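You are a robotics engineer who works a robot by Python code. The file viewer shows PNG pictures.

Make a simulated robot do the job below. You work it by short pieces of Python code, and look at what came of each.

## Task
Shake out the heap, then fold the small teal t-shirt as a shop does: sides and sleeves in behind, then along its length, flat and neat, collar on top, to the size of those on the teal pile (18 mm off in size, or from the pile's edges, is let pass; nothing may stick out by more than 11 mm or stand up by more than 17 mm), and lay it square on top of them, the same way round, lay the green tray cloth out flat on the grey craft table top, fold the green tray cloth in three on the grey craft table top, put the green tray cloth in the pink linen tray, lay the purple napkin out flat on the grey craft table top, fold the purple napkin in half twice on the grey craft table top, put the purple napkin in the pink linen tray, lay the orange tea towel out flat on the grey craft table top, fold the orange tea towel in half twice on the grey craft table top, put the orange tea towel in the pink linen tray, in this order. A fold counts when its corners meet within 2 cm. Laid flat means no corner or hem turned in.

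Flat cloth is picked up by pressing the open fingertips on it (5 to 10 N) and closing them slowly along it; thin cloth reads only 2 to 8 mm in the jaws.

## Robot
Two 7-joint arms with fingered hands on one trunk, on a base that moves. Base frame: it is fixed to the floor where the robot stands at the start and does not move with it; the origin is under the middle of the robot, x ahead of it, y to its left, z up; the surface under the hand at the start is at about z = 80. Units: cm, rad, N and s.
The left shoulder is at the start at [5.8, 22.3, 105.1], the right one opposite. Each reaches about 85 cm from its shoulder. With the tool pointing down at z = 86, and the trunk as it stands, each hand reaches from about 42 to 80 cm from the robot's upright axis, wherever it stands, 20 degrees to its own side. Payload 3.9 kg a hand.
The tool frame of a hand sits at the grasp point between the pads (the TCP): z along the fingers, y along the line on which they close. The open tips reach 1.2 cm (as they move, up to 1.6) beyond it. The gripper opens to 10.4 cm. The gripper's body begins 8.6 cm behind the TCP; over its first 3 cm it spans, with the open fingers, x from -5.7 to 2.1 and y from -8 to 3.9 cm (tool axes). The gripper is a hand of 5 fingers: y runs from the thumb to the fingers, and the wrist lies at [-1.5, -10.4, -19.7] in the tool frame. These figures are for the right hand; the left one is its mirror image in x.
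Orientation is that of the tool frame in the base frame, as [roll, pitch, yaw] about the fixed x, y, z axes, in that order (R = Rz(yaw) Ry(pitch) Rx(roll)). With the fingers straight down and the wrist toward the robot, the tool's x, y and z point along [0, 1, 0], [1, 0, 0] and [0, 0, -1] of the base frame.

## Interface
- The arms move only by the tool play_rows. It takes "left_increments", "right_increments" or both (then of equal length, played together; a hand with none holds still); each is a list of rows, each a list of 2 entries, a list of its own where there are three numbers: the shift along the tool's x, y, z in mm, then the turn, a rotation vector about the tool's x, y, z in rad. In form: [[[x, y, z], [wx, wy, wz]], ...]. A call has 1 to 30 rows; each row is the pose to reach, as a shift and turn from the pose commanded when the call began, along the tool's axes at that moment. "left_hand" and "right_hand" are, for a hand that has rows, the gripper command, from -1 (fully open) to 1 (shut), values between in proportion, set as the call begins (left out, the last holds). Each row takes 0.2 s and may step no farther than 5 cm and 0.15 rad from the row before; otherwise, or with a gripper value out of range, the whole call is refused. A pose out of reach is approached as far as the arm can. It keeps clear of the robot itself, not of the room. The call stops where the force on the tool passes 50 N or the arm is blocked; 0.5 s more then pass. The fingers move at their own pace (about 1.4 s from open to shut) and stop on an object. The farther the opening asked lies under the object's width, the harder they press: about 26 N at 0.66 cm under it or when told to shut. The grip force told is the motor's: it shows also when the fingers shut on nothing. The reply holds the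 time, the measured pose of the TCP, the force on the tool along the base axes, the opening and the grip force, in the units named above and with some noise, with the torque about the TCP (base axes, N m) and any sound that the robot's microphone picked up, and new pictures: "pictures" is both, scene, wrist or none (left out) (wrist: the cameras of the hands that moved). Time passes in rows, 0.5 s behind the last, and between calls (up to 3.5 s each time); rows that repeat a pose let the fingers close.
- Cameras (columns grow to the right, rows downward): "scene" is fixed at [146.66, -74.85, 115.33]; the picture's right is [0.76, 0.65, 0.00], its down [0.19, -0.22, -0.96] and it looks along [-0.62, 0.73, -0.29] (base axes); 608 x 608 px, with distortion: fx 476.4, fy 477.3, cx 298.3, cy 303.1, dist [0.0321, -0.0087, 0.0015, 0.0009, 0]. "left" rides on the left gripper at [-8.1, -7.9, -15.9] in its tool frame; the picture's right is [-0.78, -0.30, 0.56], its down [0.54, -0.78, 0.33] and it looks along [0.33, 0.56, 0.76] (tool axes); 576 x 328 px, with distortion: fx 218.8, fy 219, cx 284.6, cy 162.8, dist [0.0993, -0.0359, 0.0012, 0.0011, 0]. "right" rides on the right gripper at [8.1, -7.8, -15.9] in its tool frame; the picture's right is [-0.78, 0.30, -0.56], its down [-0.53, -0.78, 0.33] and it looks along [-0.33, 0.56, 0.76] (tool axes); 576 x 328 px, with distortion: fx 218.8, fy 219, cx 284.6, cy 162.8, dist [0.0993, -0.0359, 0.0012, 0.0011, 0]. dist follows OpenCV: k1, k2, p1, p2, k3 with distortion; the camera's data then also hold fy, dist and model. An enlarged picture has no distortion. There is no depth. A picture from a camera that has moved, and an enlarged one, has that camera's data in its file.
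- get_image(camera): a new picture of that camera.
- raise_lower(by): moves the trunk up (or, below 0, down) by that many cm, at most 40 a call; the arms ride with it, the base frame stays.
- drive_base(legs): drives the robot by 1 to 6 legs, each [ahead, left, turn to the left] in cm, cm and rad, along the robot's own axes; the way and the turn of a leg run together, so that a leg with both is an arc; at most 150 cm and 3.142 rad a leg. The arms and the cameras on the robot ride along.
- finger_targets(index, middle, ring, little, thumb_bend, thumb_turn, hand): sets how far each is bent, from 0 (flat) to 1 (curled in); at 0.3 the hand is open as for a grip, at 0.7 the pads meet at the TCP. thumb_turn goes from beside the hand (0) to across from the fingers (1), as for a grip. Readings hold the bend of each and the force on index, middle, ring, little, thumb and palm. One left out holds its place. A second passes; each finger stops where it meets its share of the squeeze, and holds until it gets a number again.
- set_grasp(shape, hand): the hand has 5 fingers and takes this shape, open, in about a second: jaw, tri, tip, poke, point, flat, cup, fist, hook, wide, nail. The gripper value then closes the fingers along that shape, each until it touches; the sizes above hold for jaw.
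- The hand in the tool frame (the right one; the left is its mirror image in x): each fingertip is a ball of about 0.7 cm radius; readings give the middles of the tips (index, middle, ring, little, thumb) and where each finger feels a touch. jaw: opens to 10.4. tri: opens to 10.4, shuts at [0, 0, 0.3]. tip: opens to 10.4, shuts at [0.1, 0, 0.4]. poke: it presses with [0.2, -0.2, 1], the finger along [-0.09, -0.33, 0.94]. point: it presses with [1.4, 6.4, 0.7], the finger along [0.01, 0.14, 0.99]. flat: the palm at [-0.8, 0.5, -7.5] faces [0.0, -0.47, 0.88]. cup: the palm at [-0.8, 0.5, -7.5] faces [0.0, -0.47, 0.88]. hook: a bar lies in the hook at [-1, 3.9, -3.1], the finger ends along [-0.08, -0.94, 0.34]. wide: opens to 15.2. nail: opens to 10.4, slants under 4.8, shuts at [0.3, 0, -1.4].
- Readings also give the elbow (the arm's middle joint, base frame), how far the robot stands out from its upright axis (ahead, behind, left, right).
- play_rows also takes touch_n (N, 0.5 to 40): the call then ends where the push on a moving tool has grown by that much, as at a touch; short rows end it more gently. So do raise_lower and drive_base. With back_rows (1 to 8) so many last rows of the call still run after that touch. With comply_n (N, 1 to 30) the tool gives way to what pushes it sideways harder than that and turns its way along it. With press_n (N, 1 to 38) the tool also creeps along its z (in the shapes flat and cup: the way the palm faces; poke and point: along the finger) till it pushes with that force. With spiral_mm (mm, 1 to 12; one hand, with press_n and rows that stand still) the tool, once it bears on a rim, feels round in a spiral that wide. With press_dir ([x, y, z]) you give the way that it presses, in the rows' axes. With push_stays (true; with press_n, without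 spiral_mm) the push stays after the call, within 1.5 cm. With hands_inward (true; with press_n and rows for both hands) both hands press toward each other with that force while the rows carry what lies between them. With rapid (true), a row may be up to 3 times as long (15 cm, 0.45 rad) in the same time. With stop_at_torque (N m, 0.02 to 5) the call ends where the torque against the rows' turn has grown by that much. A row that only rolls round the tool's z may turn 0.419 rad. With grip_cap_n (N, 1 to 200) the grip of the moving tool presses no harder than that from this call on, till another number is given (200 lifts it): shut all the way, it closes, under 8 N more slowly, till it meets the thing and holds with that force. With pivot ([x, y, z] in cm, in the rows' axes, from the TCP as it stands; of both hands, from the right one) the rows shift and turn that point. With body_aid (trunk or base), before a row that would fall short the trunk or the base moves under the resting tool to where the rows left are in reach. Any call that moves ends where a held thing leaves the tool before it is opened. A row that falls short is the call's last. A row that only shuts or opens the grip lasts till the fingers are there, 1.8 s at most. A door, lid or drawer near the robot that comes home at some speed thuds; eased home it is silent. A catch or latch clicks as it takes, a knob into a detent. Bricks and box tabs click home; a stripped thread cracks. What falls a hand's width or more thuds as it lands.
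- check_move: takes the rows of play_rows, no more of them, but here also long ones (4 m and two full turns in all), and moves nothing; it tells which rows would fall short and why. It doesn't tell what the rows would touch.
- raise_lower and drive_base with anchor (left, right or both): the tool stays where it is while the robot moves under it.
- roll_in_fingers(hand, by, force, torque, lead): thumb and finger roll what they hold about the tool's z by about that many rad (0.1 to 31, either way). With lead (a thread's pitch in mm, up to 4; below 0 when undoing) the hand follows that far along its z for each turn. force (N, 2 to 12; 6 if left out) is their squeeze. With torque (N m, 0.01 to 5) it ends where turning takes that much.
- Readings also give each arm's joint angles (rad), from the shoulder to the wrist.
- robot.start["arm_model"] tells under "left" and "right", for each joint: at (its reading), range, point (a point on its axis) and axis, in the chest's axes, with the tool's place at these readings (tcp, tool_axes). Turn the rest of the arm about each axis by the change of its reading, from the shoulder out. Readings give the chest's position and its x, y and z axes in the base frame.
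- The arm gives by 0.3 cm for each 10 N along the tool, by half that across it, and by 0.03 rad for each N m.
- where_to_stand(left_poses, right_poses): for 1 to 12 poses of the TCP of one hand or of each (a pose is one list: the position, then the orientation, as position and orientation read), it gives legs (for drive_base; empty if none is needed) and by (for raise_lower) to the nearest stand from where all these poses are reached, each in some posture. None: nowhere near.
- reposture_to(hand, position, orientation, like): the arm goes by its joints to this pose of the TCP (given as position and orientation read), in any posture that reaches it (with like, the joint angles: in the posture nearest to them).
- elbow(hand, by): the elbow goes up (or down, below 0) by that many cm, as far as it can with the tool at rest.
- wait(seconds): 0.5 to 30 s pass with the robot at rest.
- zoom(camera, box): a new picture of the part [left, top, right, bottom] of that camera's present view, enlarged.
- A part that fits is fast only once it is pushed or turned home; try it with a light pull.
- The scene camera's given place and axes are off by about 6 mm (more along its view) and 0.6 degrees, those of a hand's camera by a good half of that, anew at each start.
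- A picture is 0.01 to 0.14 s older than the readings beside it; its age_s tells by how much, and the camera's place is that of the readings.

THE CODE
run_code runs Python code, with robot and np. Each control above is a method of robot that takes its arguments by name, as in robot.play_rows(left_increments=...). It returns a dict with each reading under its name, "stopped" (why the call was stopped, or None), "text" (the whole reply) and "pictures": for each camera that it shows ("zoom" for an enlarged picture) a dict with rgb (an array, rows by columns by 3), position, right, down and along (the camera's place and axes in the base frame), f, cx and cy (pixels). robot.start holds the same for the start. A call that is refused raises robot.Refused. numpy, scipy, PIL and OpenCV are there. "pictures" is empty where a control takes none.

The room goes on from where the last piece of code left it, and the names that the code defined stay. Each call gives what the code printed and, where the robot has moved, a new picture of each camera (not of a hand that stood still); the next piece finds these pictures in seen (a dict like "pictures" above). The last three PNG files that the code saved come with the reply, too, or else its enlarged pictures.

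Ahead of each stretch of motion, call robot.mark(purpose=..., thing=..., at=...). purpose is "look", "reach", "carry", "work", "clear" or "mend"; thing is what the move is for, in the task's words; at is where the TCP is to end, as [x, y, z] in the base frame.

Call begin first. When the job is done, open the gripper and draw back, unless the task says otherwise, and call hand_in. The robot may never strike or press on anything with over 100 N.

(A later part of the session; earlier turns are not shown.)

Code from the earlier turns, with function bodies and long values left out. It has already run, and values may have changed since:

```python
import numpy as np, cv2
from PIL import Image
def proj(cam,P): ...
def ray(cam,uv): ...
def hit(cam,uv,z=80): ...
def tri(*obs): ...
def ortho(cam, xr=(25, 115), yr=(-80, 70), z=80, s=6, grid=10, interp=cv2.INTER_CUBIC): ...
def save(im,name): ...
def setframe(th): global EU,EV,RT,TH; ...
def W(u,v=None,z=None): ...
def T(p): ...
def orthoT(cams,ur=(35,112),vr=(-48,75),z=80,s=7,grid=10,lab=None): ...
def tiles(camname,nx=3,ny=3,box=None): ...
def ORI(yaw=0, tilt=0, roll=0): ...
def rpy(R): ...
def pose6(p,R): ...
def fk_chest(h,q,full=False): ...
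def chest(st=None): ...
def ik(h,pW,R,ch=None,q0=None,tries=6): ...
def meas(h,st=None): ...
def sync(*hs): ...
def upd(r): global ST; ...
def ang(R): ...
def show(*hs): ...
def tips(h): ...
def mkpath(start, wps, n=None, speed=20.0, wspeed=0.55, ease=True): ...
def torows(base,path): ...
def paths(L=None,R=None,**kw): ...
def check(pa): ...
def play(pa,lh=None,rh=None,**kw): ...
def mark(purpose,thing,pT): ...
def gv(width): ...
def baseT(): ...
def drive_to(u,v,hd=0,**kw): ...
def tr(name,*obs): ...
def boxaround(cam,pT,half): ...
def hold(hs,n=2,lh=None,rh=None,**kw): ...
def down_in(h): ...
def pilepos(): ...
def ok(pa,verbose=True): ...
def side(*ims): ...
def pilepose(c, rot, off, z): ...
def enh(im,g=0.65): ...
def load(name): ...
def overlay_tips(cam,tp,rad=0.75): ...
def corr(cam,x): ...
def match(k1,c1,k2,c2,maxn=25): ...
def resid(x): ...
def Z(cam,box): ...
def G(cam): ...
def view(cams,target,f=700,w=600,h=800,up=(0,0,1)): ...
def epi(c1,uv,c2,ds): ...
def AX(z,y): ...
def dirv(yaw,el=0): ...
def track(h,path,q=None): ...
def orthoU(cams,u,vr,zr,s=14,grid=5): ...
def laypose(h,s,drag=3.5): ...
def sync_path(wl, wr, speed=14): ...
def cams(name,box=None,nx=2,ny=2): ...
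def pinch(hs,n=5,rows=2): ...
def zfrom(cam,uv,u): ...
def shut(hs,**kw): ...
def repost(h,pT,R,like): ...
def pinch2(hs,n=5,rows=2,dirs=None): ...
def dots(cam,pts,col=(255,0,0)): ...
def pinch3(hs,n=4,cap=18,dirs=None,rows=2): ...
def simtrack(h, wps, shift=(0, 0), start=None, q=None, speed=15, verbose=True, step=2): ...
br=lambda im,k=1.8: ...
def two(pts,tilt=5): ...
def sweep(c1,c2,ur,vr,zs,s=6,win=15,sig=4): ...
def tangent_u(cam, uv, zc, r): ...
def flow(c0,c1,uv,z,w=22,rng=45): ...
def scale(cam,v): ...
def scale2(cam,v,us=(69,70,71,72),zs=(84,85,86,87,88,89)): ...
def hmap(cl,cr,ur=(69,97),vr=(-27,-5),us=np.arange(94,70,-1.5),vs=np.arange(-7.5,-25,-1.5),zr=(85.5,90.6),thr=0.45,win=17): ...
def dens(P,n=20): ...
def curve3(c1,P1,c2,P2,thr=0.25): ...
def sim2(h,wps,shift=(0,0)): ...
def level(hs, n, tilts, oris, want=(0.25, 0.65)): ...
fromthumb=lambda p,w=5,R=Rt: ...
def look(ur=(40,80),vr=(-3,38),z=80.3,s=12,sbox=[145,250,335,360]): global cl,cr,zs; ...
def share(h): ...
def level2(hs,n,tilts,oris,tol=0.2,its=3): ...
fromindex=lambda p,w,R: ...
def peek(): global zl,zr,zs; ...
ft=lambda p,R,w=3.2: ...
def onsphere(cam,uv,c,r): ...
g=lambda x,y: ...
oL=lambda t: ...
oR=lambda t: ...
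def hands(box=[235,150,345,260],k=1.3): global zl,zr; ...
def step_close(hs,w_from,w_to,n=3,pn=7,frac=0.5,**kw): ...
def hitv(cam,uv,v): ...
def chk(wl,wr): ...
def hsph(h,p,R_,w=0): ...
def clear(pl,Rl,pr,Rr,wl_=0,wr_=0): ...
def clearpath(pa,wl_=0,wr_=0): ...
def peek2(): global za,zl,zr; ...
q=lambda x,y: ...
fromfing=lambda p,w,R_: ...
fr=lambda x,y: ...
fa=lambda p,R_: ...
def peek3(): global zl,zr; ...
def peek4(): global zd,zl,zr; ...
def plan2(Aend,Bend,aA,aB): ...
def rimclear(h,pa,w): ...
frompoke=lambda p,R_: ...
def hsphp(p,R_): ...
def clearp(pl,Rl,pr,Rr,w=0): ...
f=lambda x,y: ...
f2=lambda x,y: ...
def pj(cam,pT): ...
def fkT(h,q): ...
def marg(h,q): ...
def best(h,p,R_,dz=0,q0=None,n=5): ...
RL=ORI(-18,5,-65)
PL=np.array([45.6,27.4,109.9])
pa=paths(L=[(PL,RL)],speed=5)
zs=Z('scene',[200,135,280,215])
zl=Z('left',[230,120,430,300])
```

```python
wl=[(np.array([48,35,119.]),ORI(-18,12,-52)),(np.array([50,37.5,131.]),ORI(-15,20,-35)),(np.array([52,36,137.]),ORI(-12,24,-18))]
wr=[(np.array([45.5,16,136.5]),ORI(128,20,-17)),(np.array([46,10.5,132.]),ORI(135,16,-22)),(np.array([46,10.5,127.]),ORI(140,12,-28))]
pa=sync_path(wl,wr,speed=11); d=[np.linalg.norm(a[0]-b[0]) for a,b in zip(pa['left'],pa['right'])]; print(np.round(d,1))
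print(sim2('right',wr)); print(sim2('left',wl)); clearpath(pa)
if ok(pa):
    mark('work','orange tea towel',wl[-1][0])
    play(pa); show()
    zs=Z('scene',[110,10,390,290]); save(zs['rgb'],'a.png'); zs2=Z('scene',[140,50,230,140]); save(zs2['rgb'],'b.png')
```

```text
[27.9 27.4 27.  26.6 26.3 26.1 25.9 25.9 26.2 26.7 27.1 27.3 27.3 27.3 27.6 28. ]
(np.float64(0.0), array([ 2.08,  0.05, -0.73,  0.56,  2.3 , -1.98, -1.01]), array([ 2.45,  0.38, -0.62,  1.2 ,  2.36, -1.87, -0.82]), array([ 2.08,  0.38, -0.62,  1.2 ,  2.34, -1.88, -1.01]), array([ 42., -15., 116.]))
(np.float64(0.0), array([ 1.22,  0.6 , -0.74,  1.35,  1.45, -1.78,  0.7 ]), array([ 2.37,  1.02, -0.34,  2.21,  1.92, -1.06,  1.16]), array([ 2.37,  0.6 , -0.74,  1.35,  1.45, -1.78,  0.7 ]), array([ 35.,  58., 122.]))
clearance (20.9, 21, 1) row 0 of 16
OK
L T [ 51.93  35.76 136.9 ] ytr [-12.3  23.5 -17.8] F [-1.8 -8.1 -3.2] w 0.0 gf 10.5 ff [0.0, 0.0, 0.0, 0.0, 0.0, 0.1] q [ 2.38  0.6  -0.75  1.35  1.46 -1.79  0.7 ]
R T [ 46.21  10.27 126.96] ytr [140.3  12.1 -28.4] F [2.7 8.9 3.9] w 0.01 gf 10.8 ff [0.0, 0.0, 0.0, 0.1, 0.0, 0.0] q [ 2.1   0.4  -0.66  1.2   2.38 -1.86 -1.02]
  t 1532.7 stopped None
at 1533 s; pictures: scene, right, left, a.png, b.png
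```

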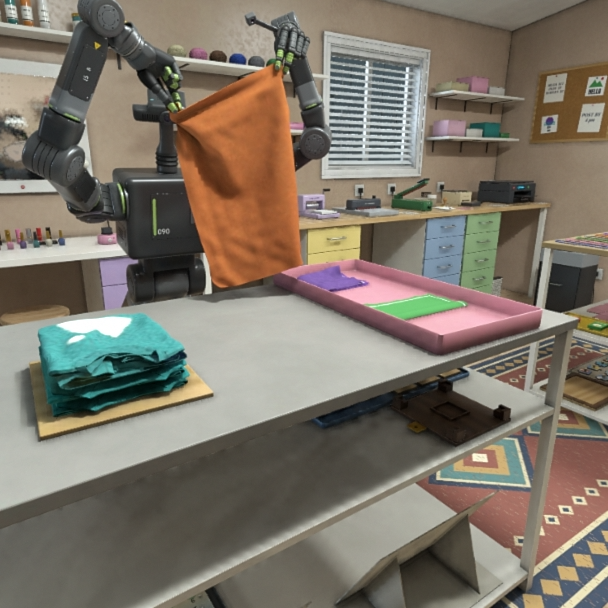

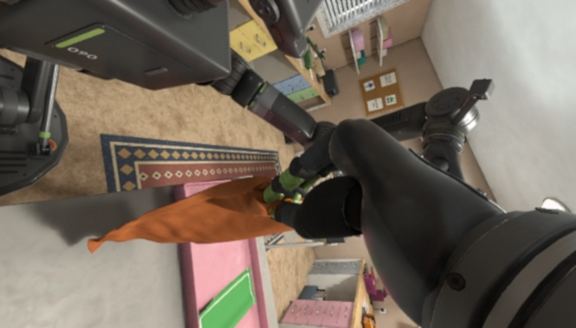

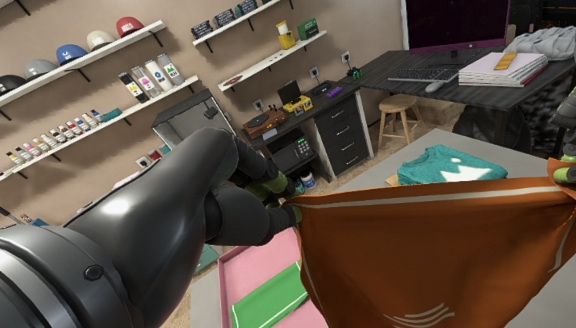

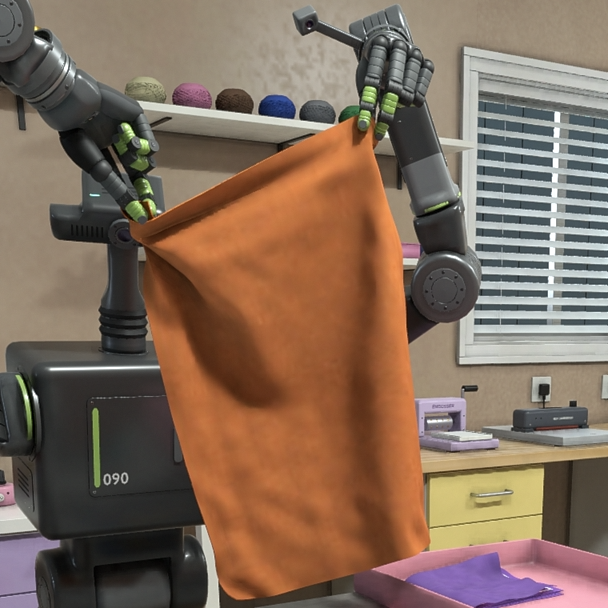

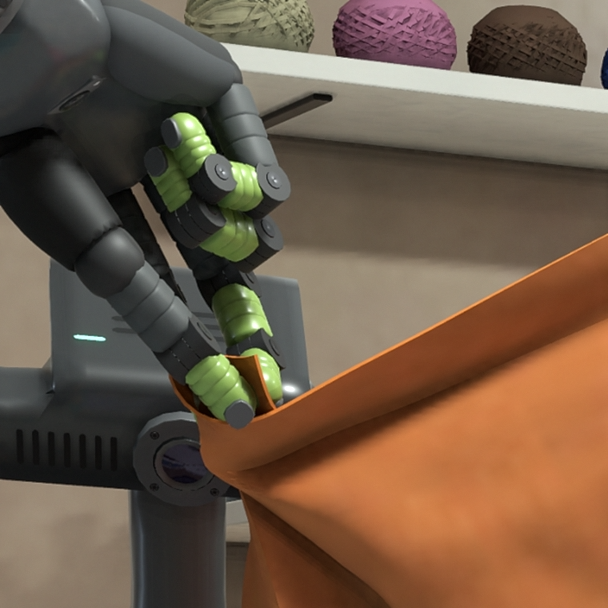

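```python
upd(robot.wait(seconds=0.5)) if False else None
show()
for Rl_,pl_ in [(ORI(-40,12,-5),(48,28,131)),(ORI(-40,10,-10),(50,28,129)),(ORI(-30,15,-5),(52,26,129))]:
    print(np.round(ang(Rl_)),sim2('left',[(np.array(pl_,float),Rl_)]))
for Rr_,pr_ in [(ORI(140,5,-50),(53,11,112)),(ORI(140,5,-50),(54,11,110)),(ORI(130,5,-60),(55,10,110))]:
    print(np.round(ang(Rr_)),sim2('right',[(np.array(pr_,float),Rr_)]))
cs=G('scene'); save(cs['rgb'],'a.png')
```

```text
L T [ 51.93  35.76 136.9 ] ytr [-12.3  23.5 -17.8] F [-1.8 -8.1 -3.2] w 0.0 gf 10.5 ff [0.0, 0.0, 0.0, 0.0, 0.0, 0.1] q [ 2.38  0.6  -0.75  1.35  1.46 -1.79  0.7 ]
R T [ 46.21  10.27 126.96] ytr [140.3  12.1 -28.4] F [2.7 8.9 3.9] w 0.01 gf 10.8 ff [0.0, 0.0, 0.0, 0.1, 0.0, 0.0] q [ 2.1   0.4  -0.66  1.2   2.38 -1.86 -1.02]
  t 1532.7 stopped None
[-40.  12.  -5.] (np.float64(0.0), array([ 2.31,  0.45, -0.74,  1.36,  1.48, -1.86,  0.5 ]), array([ 2.37,  0.59, -0.73,  1.39,  1.67, -1.79,  0.67]), array([ 2.31,  0.45, -0.73,  1.39,  1.67, -1.86,  0.5 ]), array([ 38.,  54., 121.]))
[-40.  10. -10.] (np.float64(0.0), array([ 2.24,  0.46, -0.74,  1.36,  1.49, -1.83,  0.5 ]), array([ 2.36,  0.59, -0.72,  1.37,  1.69, -1.78,  0.67]), array([ 2.24,  0.46, -0.73,  1.37,  1.69, -1.83,  0.5 ]), array([ 39.,  54., 119.]))
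[-30.  15.  -5.] (np.float64(0.0), array([ 2.28,  0.45, -0.82,  1.38,  1.46, -1.78,  0.63]), array([ 2.36,  0.59, -0.75,  1.47,  1.52, -1.77,  0.69]), array([ 2.28,  0.45, -0.82,  1.47,  1.52, -1.77,  0.63]), array([ 39.,  54., 120.]))
[140.   5. -50.] (np.float64(0.0), array([ 1.58,  0.43, -0.65,  1.27,  2.12, -1.82, -1.44]), array([ 2.04,  0.61, -0.56,  1.7 ,  2.35, -1.52, -1.06]), array([ 1.58,  0.61, -0.56,  1.7 ,  2.12, -1.52, -1.44]), array([ 41., -22., 101.]))
[140.   5. -50.] (np.float64(0.0), array([ 1.53,  0.42, -0.65,  1.27,  2.1 , -1.83, -1.49]), array([ 2.05,  0.62, -0.57,  1.7 ,  2.35, -1.51, -1.06]), array([ 1.53,  0.62, -0.57,  1.7 ,  2.1 , -1.51, -1.49]), array([ 40., -22., 100.]))
[130.   5. -60.] (np.float64(0.0), array([ 1.41,  0.44, -0.65,  1.28,  1.97, -1.81, -1.45]), array([ 2.04,  0.73, -0.5 ,  1.89,  2.34, -1.27, -1.05]), array([ 1.41,  0.73, -0.5 ,  1.89,  1.97, -1.27, -1.45]), array([ 38., -25.,  97.]))
at 1537 s; pictures: a.png
```

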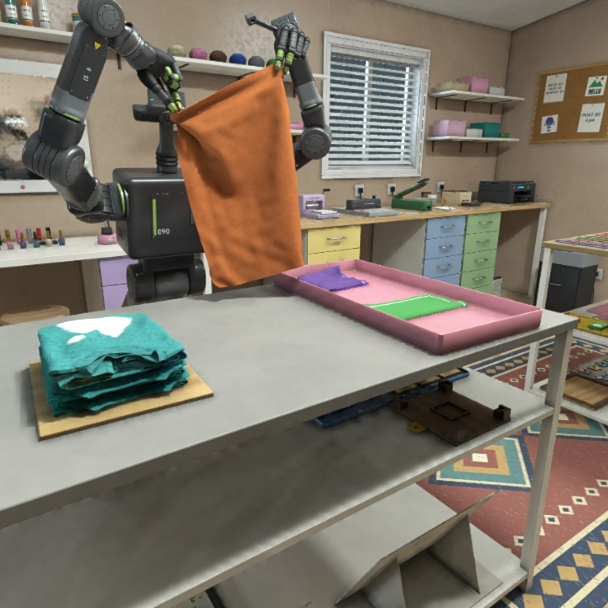

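```python
wl=[(np.array([52,31,135.5]),ORI(-22,19,-13)),(np.array([51,27,133.]),ORI(-35,14,-8))]
wr=[(np.array([51,9.5,122.]),ORI(140,8,-38)),(np.array([56,12,113.5]),ORI(140,5,-48))]
pa=sync_path(wl,wr,speed=10); d=[np.linalg.norm(a[0]-b[0]) for a,b in zip(pa['left'],pa['right'])]; print(np.round(d,1))
print(sim2('left',wl)[0:3]); clearpath(pa)
if ok(pa):
    mark('mend','orange tea towel',wr[-1][0])
    play(pa); show()
    hold(['right'],3,rh=gv(4.5)); show('right')
    zs=Z('scene',[110,30,390,310]); save(zs['rgb'],'a.png'); zs2=Z('scene',[150,100,250,200]); save(zs2['rgb'],'b.png')
```

```text
[27.4 26.7 26.  25.5 25.2 24.9 24.7 24.7 24.9 25.1]
(np.float64(0.0), array([ 2.34,  0.4 , -0.77,  1.26,  1.47, -1.82,  0.5 ]), array([ 2.38,  0.56, -0.75,  1.33,  1.59, -1.78,  0.67]))
clearance (16.7, 0, 13) row 9 of 10
OK
L T [ 51.15  26.91 133.07] ytr [-35.1  13.9  -7.7] F [ 1.4 -1.9 -2.2] w 0.0 gf 10.6 ff [0.0, 0.1, 0.0, 0.1, 0.0, 0.0] q [ 2.37  0.41 -0.8   1.26  1.62 -1.8   0.5 ]
R T [ 56.09  11.79 113.59] ytr [140.2   5.3 -48.1] F [-0.7  0.9  1.9] w 0.01 gf 10.4 ff [0.1, 0.0, 0.1, 0.0, 0.0, 0.1] q [ 1.67  0.52 -0.6   1.51  2.09 -1.59 -1.48]
  t 1542.0 stopped None
R T [ 56.13  11.78 113.57] ytr [140.4   5.3 -47.9] F [ 0.8 -0.1  0. ] w 4.54 gf 0.0 ff [0.0, 0.0, 0.1, 0.0, 0.0, 0.1] q [ 1.67  0.52 -0.6   1.51  2.09 -1.59 -1.48]
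  t 1543.6 stopped None
at 1544 s; pictures: scene, right, left, a.png, b.png
```

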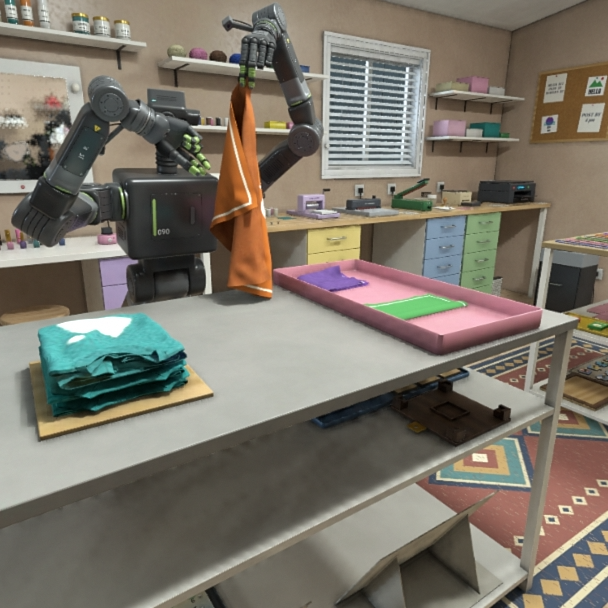

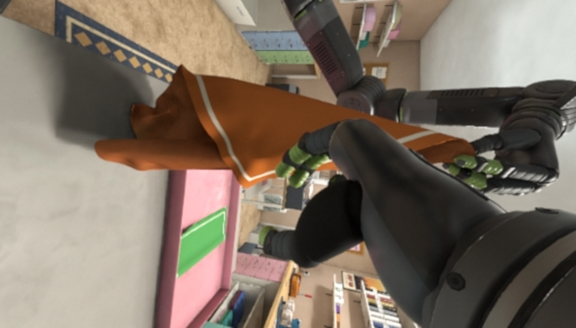

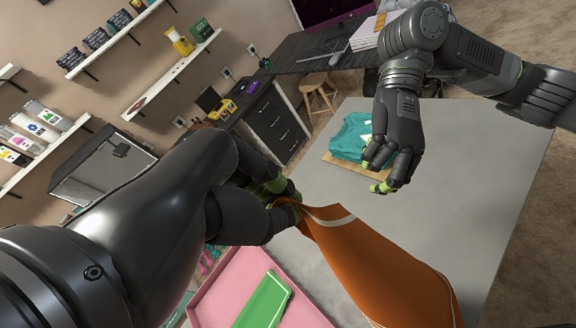

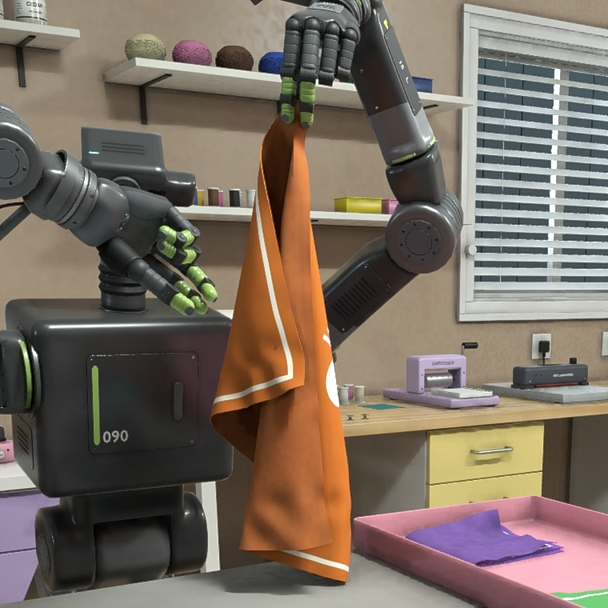

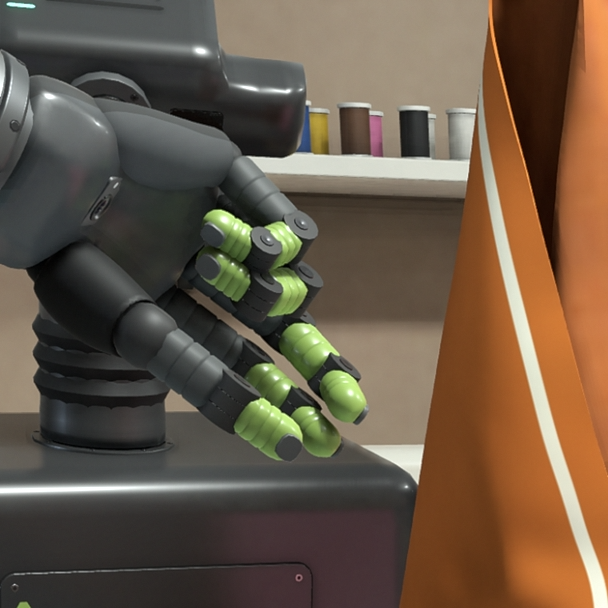

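```python
zs=Z('scene',[190,130,300,240]); zr=Z('right',[150,40,350,220]); save(side(zs['rgb'],br(zr['rgb'],1.3)),'a.png'); save(G('scene')['rgb'],'b.png')
```

```text
at 1547 s; pictures: a.png, b.png
```

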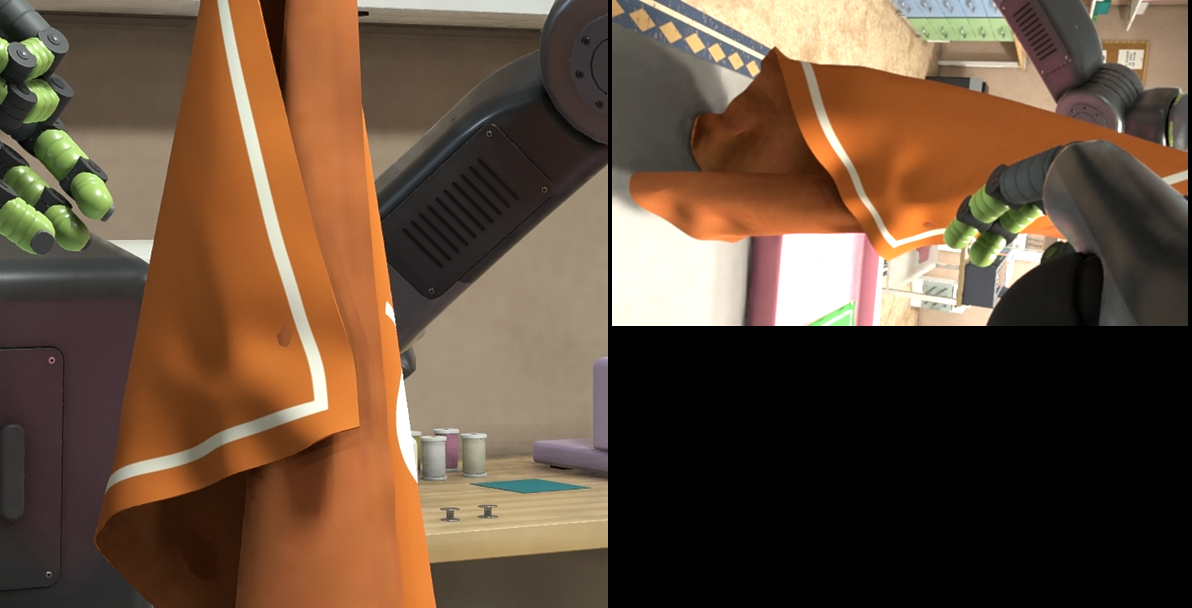

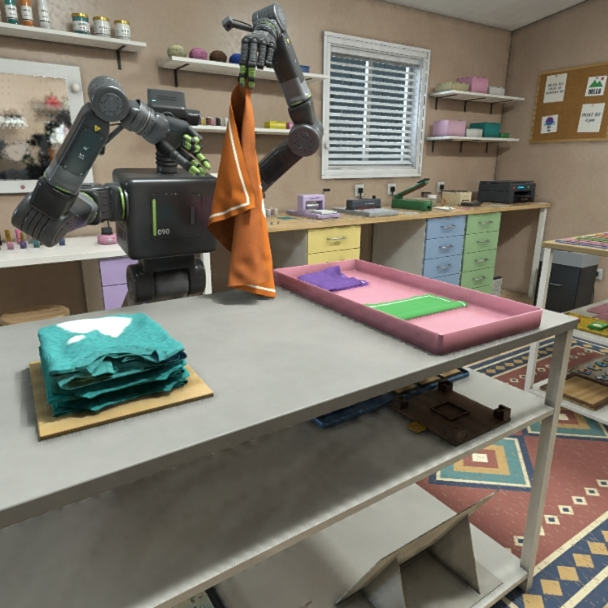

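```python
C2=tr('C2',(zs,(359,427)),(zr,(889-612,260))); tr('stripe corner',(zs,(328,408)),(zr,(892-612,247))); tr('spot',(zs,(285,337)),(zr,(928-612,225)))
curve3(zs,[(320,440),(280,459),(240,472),(170,495),(115,512)],zr,[(277,260),(255,232),(225,180),(195,150),(180,95),(165,48)],0.6)
curve3(zs,[(358,380),(350,345),(330,270)],zr,[(277,260),(300,250),(335,242),(440,235)],0.6)
```

```text
C2 [ 57.42  24.92 104.72] [0.03 0.03]
stripe corner [ 56.17  24.02 105.37] [0.09 0.09]
spot [ 53.98  23.14 108.41] [0.01 0.01]
(320, 440) [[56.1, 23.7, 104.1]]
(280, 459) [[54.3, 22.6, 103.1]]
(240, 472) [[52.7, 21.4, 102.5]]
(170, 495) [[50.2, 19.1, 101.4]]
(115, 512) [[47.3, 17.6, 100.4]]
(358, 380) [[56.4, 25.5, 106.6]]
(350, 345) [[55.9, 25.3, 108.1]]
(330, 270) [[55.0, 24.9, 111.3]]
at 1547 s; pictures: none, as the robot has not moved
```

```python
Rl2=ORI(-103,15,-8)
for pl_ in [(48,24,134.5),(46,22,134.5),(46,20,135.5)]:
    print(pl_,sim2('left',[(np.array(pl_,float),Rl2)]))
RR2=ORI(50,-12,62)
wr=[(np.array([56,9,113.]),ORI(100,-5,5)),(np.array([53,10.5,110.]),RR2)]
print(sim2('right',wr))
wl=[(np.array([49,25.5,134.]),ORI(-70,15,-8)),(np.array([47,23,134.5]),Rl2)]
pa=sync_path(wl,wr,speed=10); clearpath(pa,0,4.5); ok(pa); print(len(pa['left']))
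```

```text
(48, 24, 134.5) (np.float64(0.45), array([ 2.3 ,  0.17, -1.48,  0.45,  1.65, -1.99, -0.69]), array([ 2.57,  0.41, -0.59,  1.24,  2.84, -1.79,  0.45]), array([ 2.57,  0.17, -1.48,  0.45,  2.84, -1.99, -0.69]), array([ 35.,  44., 128.]))
(46, 22, 134.5) (np.float64(0.0), array([ 2.3 ,  0.14, -0.95,  0.56,  1.65, -1.99, -0.5 ]), array([ 2.45,  0.41, -0.57,  1.25,  2.42, -1.79,  0.45]), array([ 2.45,  0.14, -0.95,  0.56,  2.42, -1.99, -0.5 ]), array([ 37.,  44., 126.]))
(46, 20, 135.5) (np.float64(0.0), array([ 2.32,  0.06, -1.31,  0.38,  1.65, -1.99, -0.62]), array([ 2.57,  0.41, -0.58,  1.24,  2.72, -1.79,  0.45]), array([ 2.57,  0.06, -1.31,  0.38,  2.72, -1.99, -0.62]), array([ 35.,  41., 128.]))
(np.float64(0.0), array([ 1.69,  0.36, -1.01,  1.04,  2.03, -1.95, -1.42]), array([ 2.02,  0.68, -0.62,  1.51,  2.36, -1.5 ,  0.56]), array([ 1.73,  0.68, -1.01,  1.41,  2.36, -1.5 ,  0.56]), array([ 40., -23., 105.]))
clearance (15.9, 4, 14) row 11 of 26
OK
26
at 1547 s; pictures: scene
```

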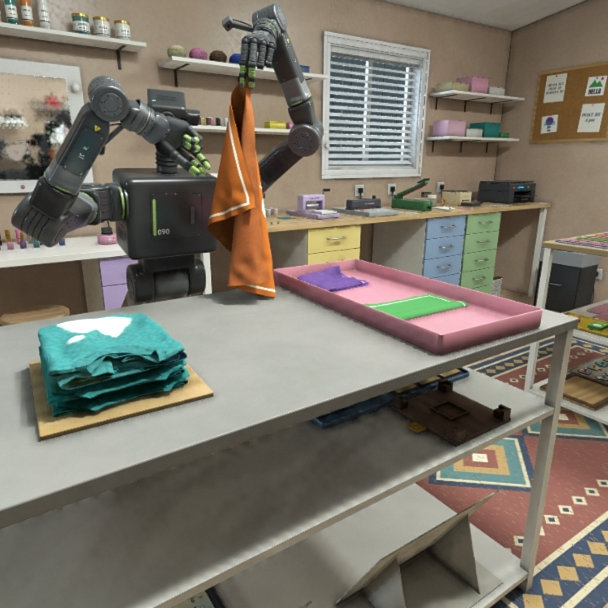

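```python
Rl2=ORI(-100,16,2)
wl=[(np.array([49,25.5,134.]),ORI(-68,15,-3)),(np.array([47,23,134.5]),Rl2)]
print(sim2('left',wl))
pa=sync_path(wl,wr,speed=10); clearpath(pa,0,4.5)
if ok(pa):
    mark('reach','orange tea towel',wr[-1][0])
    play(pa,rh=gv(3.4)); upd(robot.wait(seconds=1.5)); show()
    zs=Z('scene',[170,130,280,240]); zr=Z('right',[130,100,330,280]); save(side(zs['rgb'],br(zr['rgb'],1.3)),'a.png')
```

```text
(np.float64(0.0), array([ 2.31,  0.16, -0.78,  0.79,  1.64, -1.97, -0.42]), array([ 2.35,  0.41, -0.55,  1.25,  1.99, -1.79,  0.45]), array([ 2.33,  0.16, -0.55,  0.79,  1.99, -1.97, -0.42]), array([ 40.,  45., 123.]))
clearance (16.0, 4, 14) row 11 of 26
OK
L T [ 46.93  22.99 134.35] ytr [-100.    16.2    1.9] F [0.3 0.3 0.8] w 0.0 gf 11.0 ff [0.0, 0.0, 0.0, 0.1, 0.0, 0.0] q [ 2.38  0.22 -0.75  0.8   2.18 -1.88 -0.45]
R T [ 52.96  10.35 109.76] ytr [ 49.9 -11.8  62.1] F [-0.1  1.1  0.4] w 3.37 gf 0.0 ff [0.0, 0.0, 0.1, 0.0, 0.0, 0.1] q [ 1.76  0.7  -1.05  1.42  2.39 -1.48  0.55]
  t 1554.5 stopped None
at 1555 s; pictures: scene, right, left, a.png
```

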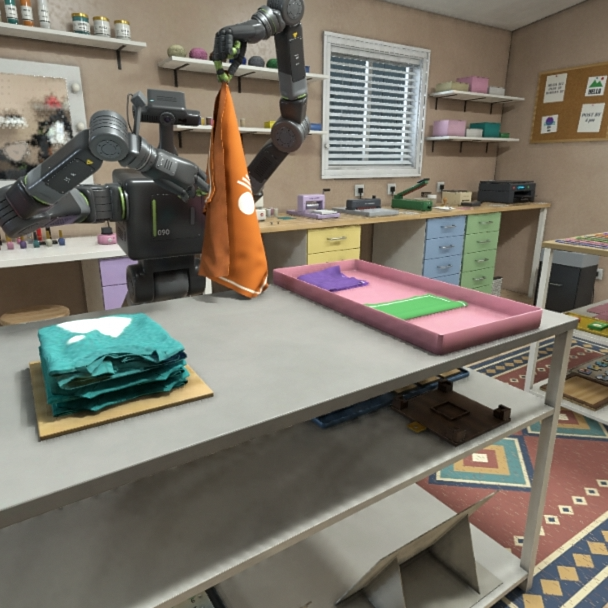

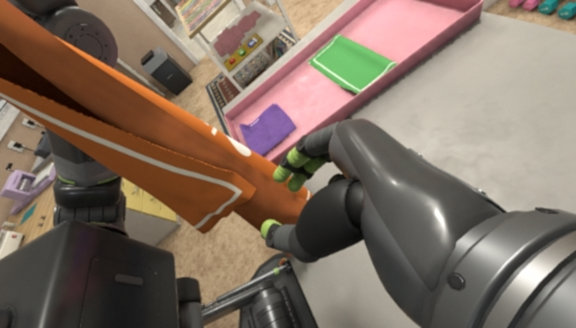

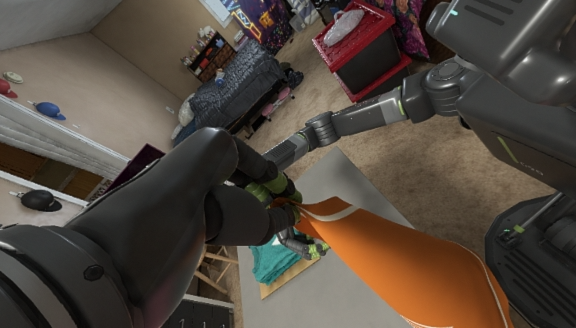

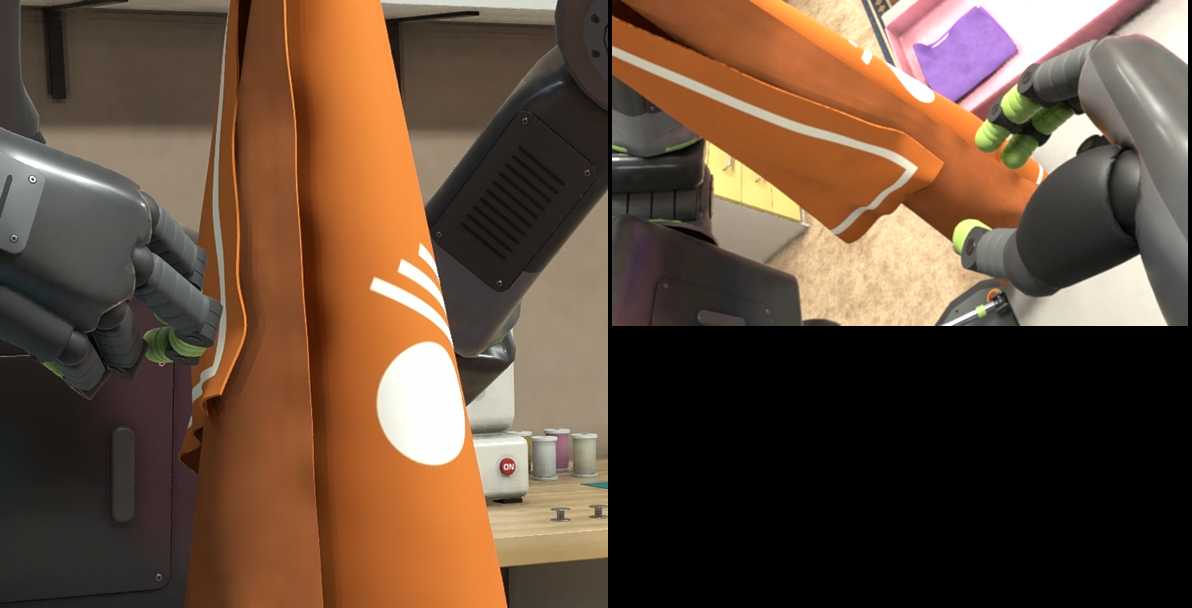

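```python
zs=Z('scene',[185,160,245,220]); zr=Z('right',[190,140,290,230]); save(side(zs['rgb'],np.array(Image.fromarray(br(zr['rgb'],1.4)))),'a.png'); print(zr['rgb'].shape)
```

```text
(326, 576, 3)
at 1555 s; pictures: a.png
```

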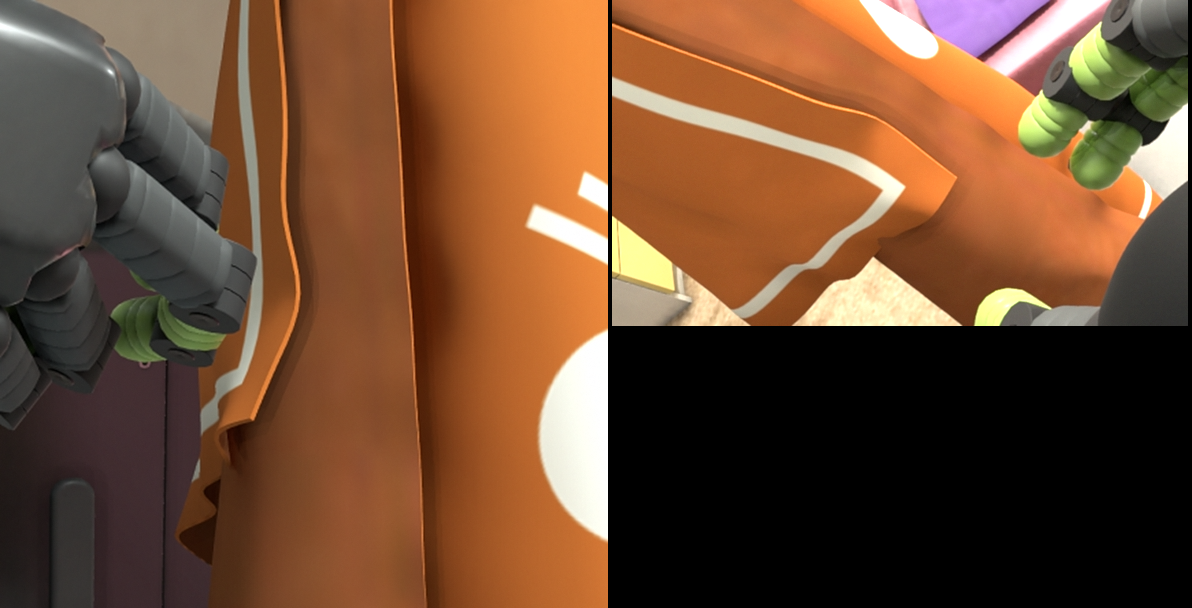

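```python
C2=tr('C2',(zs,(253,419)),(zr,(957-612,179))); SC=tr('stripe corner',(zs,(241,381)),(zr,(905-612,187))); tr('bend',(zs,(298,305)),(zr,(878-612,117)))
curve3(zs,[(286,200),(284,100)],zr,[(266,117),(220,105),(130,70),(0,25)],0.5)
curve3(zs,[(225,428),(222,450)],zr,[(345,179),(325,213),(300,228),(268,240),(255,272),(225,283)],0.5)
print('body hem')
curve3(zs,[(402,150),(410,300),(418,450),(425,590)],zr,[(140,0),(250,58),(330,103),(410,148),(470,180),(530,212)],0.5)
```

```text
C2 [ 49.78  16.57 105.9 ] [0.01 0.01]
stripe corner [ 48.32  16.94 106.71] [0.02 0.02]
bend [ 49.22  18.22 108.6 ] [0.13 0.13]
(286, 200) [[48.8, 18.1, 111.0]]
(284, 100) [[48.1, 18.4, 113.3]]
(225, 428) [[48.8, 16.3, 105.6]]
(222, 450) [[47.0, 16.9, 105.0]]
body hem
(402, 150) [[49.0, 21.1, 112.1]]
(410, 300) [[49.6, 20.9, 108.6]]
(418, 450) [[50.0, 20.7, 105.0]]
(425, 590) [[50.4, 20.6, 101.7]]
at 1555 s; pictures: none, as the robot has not moved
```

```python
RR3=ORI(68,-15,58); PR3=np.array([48.0,17.15,106.9]); zz=T(RR3[:,2]); pre=PR3-4.5*zz; print(np.round(pre,1))
wr=[(pre,RR3),(PR3,RR3)]
print(sim2('right',wr))
pa=paths(R=wr,speed=6); clearpath(pa,0,3)
if ok(pa):
    mark('reach','orange tea towel',PR3)
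    play(pa,rh=gv(2.8)); show('right'); print(np.round(tips('right'),1))
    zs=Z('scene',[185,160,245,220]); zr=Z('right',[200,120,360,280]); save(side(zs['rgb'],br(zr['rgb'],1.4)),'a.png')
```

```text
[ 51.8  16.3 109.2]
(np.float64(0.0), array([ 1.76,  0.4 , -1.1 ,  1.19,  2.39, -1.69,  0.38]), array([ 1.82,  0.62, -1.07,  1.42,  2.39, -1.51,  0.52]), array([ 1.76,  0.47, -1.1 ,  1.42,  2.39, -1.57,  0.45]), array([ 44., -17., 105.]))
clearance (14.4, 1, 21) row 10 of 11
OK
R T [ 48.    17.12 106.93] ytr [ 68.  -14.7  58.1] F [-0.2  0.1 -0.3] w 2.98 gf 0.1 ff [0.0, 0.0, 0.1, 0.0, 0.1, 0.0] q [ 1.75  0.48 -1.09  1.42  2.38 -1.57  0.46]
  t 1557.2 stopped None
[[ 48.1  19.4 106.8]
 [ 48.8  18.7 105.5]
 [ 53.3  14.4 107.9]
 [ 54.2  13.8 107.3]
 [ 47.   15.3 107.3]]
at 1557 s; pictures: scene, right, a.png
```

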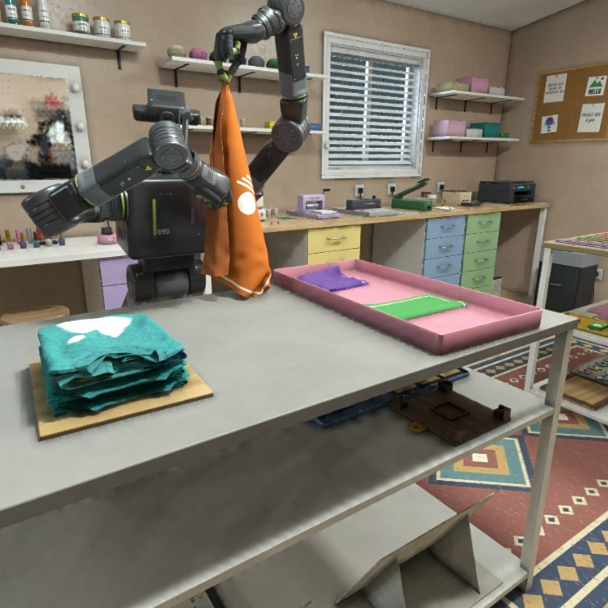

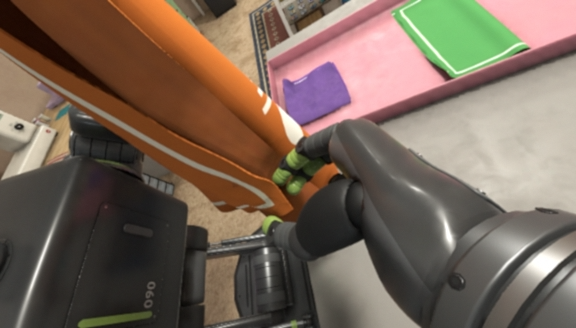

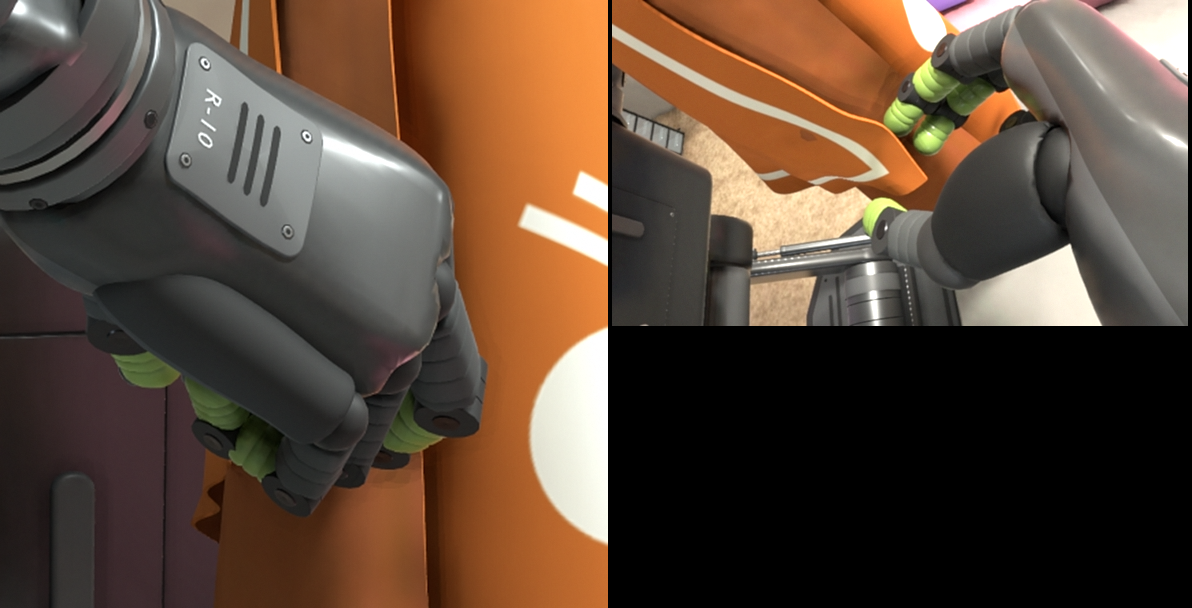

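```python
play(paths(R=[(PR3+np.array([-0.2,-0.35,0]),RR3)],n=5),rh=1,grip_cap_n=10.5); show()
zr=Z('right',[200,120,360,280]); save(br(zr['rgb'],1.4),'a.png'); print(np.linalg.norm(meas('left')[0]-meas('right')[0]))
```

```text
L T [ 46.94  23.05 134.35] ytr [-100.    16.2    1.9] F [ 0.4 -0.5 -0.9] w 0.0 gf 10.4 ff [0.1, 0.0, 0.0, 0.0, 0.0, 0.0] q [ 2.37  0.22 -0.75  0.82  2.18 -1.88 -0.44]
R T [ 47.85  16.71 106.82] ytr [ 68.  -14.8  58.1] F [ 0.3 -0.5 -0.4] w 0.0 gf 10.7 ff [0.0, 0.1, 0.1, 0.0, 0.0, 0.0] q [ 1.75  0.49 -1.09  1.44  2.38 -1.57  0.46]
  t 1561.8 stopped None
28.265905257040682
at 1562 s; pictures: scene, right, a.png
```

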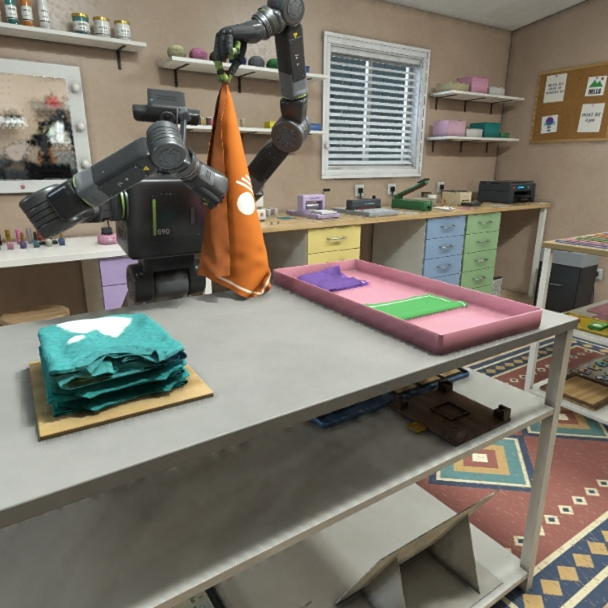

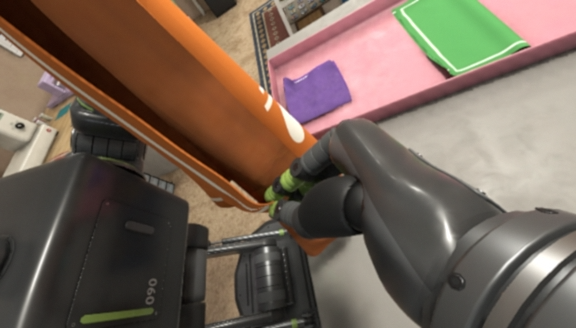

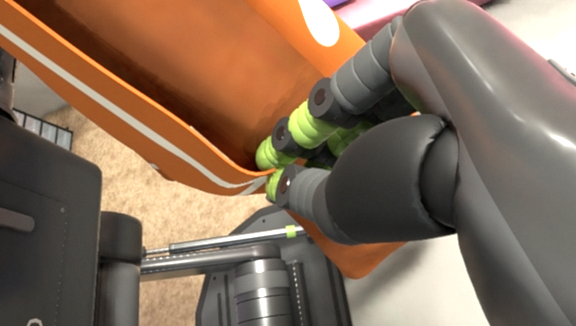

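```python
wl=[(np.array([49,27,135.]),ORI(-65,18,0)),(np.array([54,30.5,136.]),ORI(-30,24,-4)),(np.array([59,31.7,136.]),ORI(0,30,-6))]
wr=[(np.array([50,9,115.5]),ORI(45,0,50)),(np.array([54.5,4.5,127.5]),ORI(22,18,30)),(np.array([59,3.3,136.]),ORI(0,30,6))]
pa=sync_path(wl,wr,speed=12); d=[np.linalg.norm(a[0]-b[0]) for a,b in zip(pa['left'],pa['right'])]; print(np.round(d,1))
print(sim2('right',wr)); print(sim2('left',wl)); clearpath(pa)
if ok(pa):
    mark('work','orange tea towel',wr[-1][0])
    play(pa); show()
    zs=Z('scene',[110,20,410,320]); save(zs['rgb'],'a.png')
```

```text
[27.9 27.5 27.2 26.9 26.7 26.6 26.5 26.5 26.6 26.8 27.1 27.3 27.4 27.6 27.8 28.  28.2 28.3 28.4 28.4]
(np.float64(0.0), array([ 1.76,  0.53, -1.25,  1.37,  1.32, -1.58,  0.47]), array([ 2.58,  0.83, -0.95,  1.59,  2.37, -1.4 ,  0.82]), array([ 2.58,  0.56, -1.25,  1.37,  1.32, -1.58,  0.82]), array([ 32., -19., 126.]))
(np.float64(0.0), array([ 2.37,  0.24, -1.22,  0.83,  1.28, -1.86, -0.41]), array([ 2.56,  0.55, -0.76,  1.35,  2.16, -1.57,  0.84]), array([ 2.56,  0.5 , -1.22,  1.35,  1.28, -1.6 ,  0.84]), array([ 33.,  55., 126.]))
clearance (11.0, 21, 21) row 19 of 20
OK
L T [ 58.87  31.62 136.06] ytr [-0.2 29.9 -6. ] F [ 0.5  0.  -0.7] w 0.0 gf 10.4 ff [0.1, 0.0, 0.1, 0.0, 0.1, 0.1] q [ 2.56  0.51 -1.22  1.36  1.29 -1.6   0.84]
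R T [ 58.93   3.23 135.97] ytr [-0.1 30.1  6.2] F [0.2 0.2 0.5] w 0.0 gf 10.4 ff [0.0, 0.0, 0.0, 0.1, 0.0, 0.0] q [ 2.58  0.56 -1.25  1.37  1.32 -1.58  0.82]
  t 1569.3 stopped None
at 1569 s; pictures: scene, right, left, a.png
```

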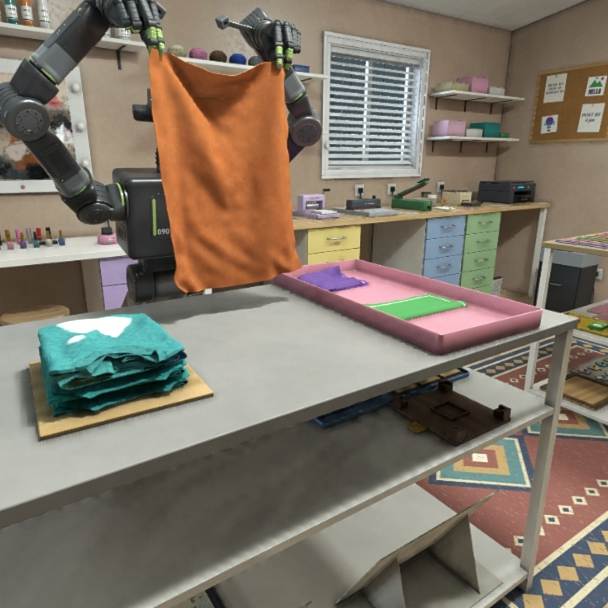

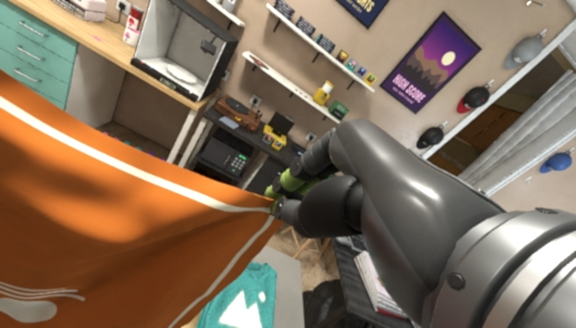

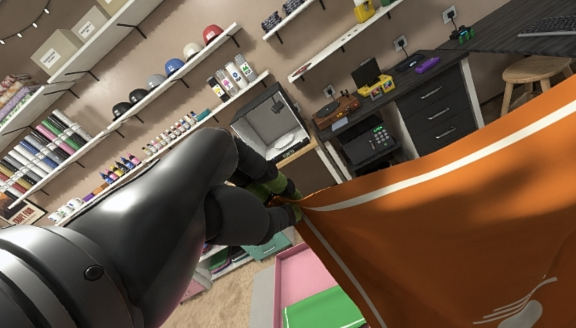

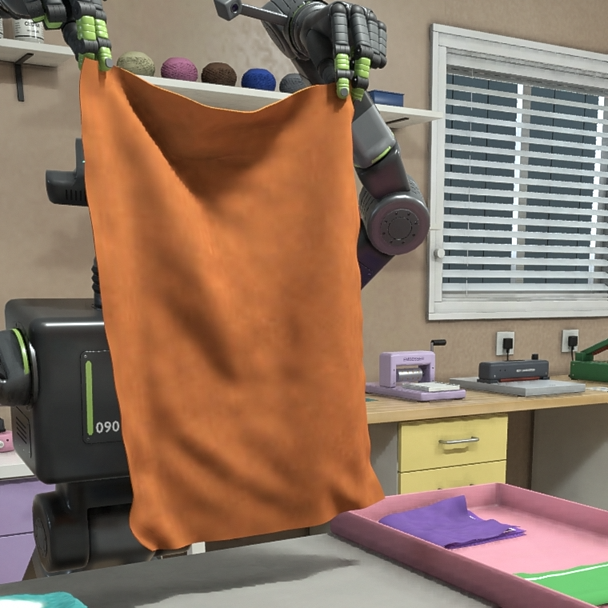

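```python
show()
z1=Z('scene',[165,255,215,305]); z2=Z('scene',[265,240,315,290]); zs=Z('scene',[110,20,410,320])
save(side(br(z1['rgb'],1.3),br(z2['rgb'],1.3)),'a.png'); save(zs['rgb'],'b.png')
```

```text
L T [ 58.87  31.62 136.06] ytr [-0.2 29.9 -6. ] F [ 0.5  0.  -0.7] w 0.0 gf 10.4 ff [0.1, 0.0, 0.1, 0.0, 0.1, 0.1] q [ 2.56  0.51 -1.22  1.36  1.29 -1.6   0.84]
R T [ 58.93   3.23 135.97] ytr [-0.1 30.1  6.2] F [0.2 0.2 0.5] w 0.0 gf 10.4 ff [0.0, 0.0, 0.0, 0.1, 0.0, 0.0] q [ 2.58  0.56 -1.25  1.37  1.32 -1.58  0.82]
  t 1569.3 stopped None
at 1571 s; pictures: a.png, b.png
```

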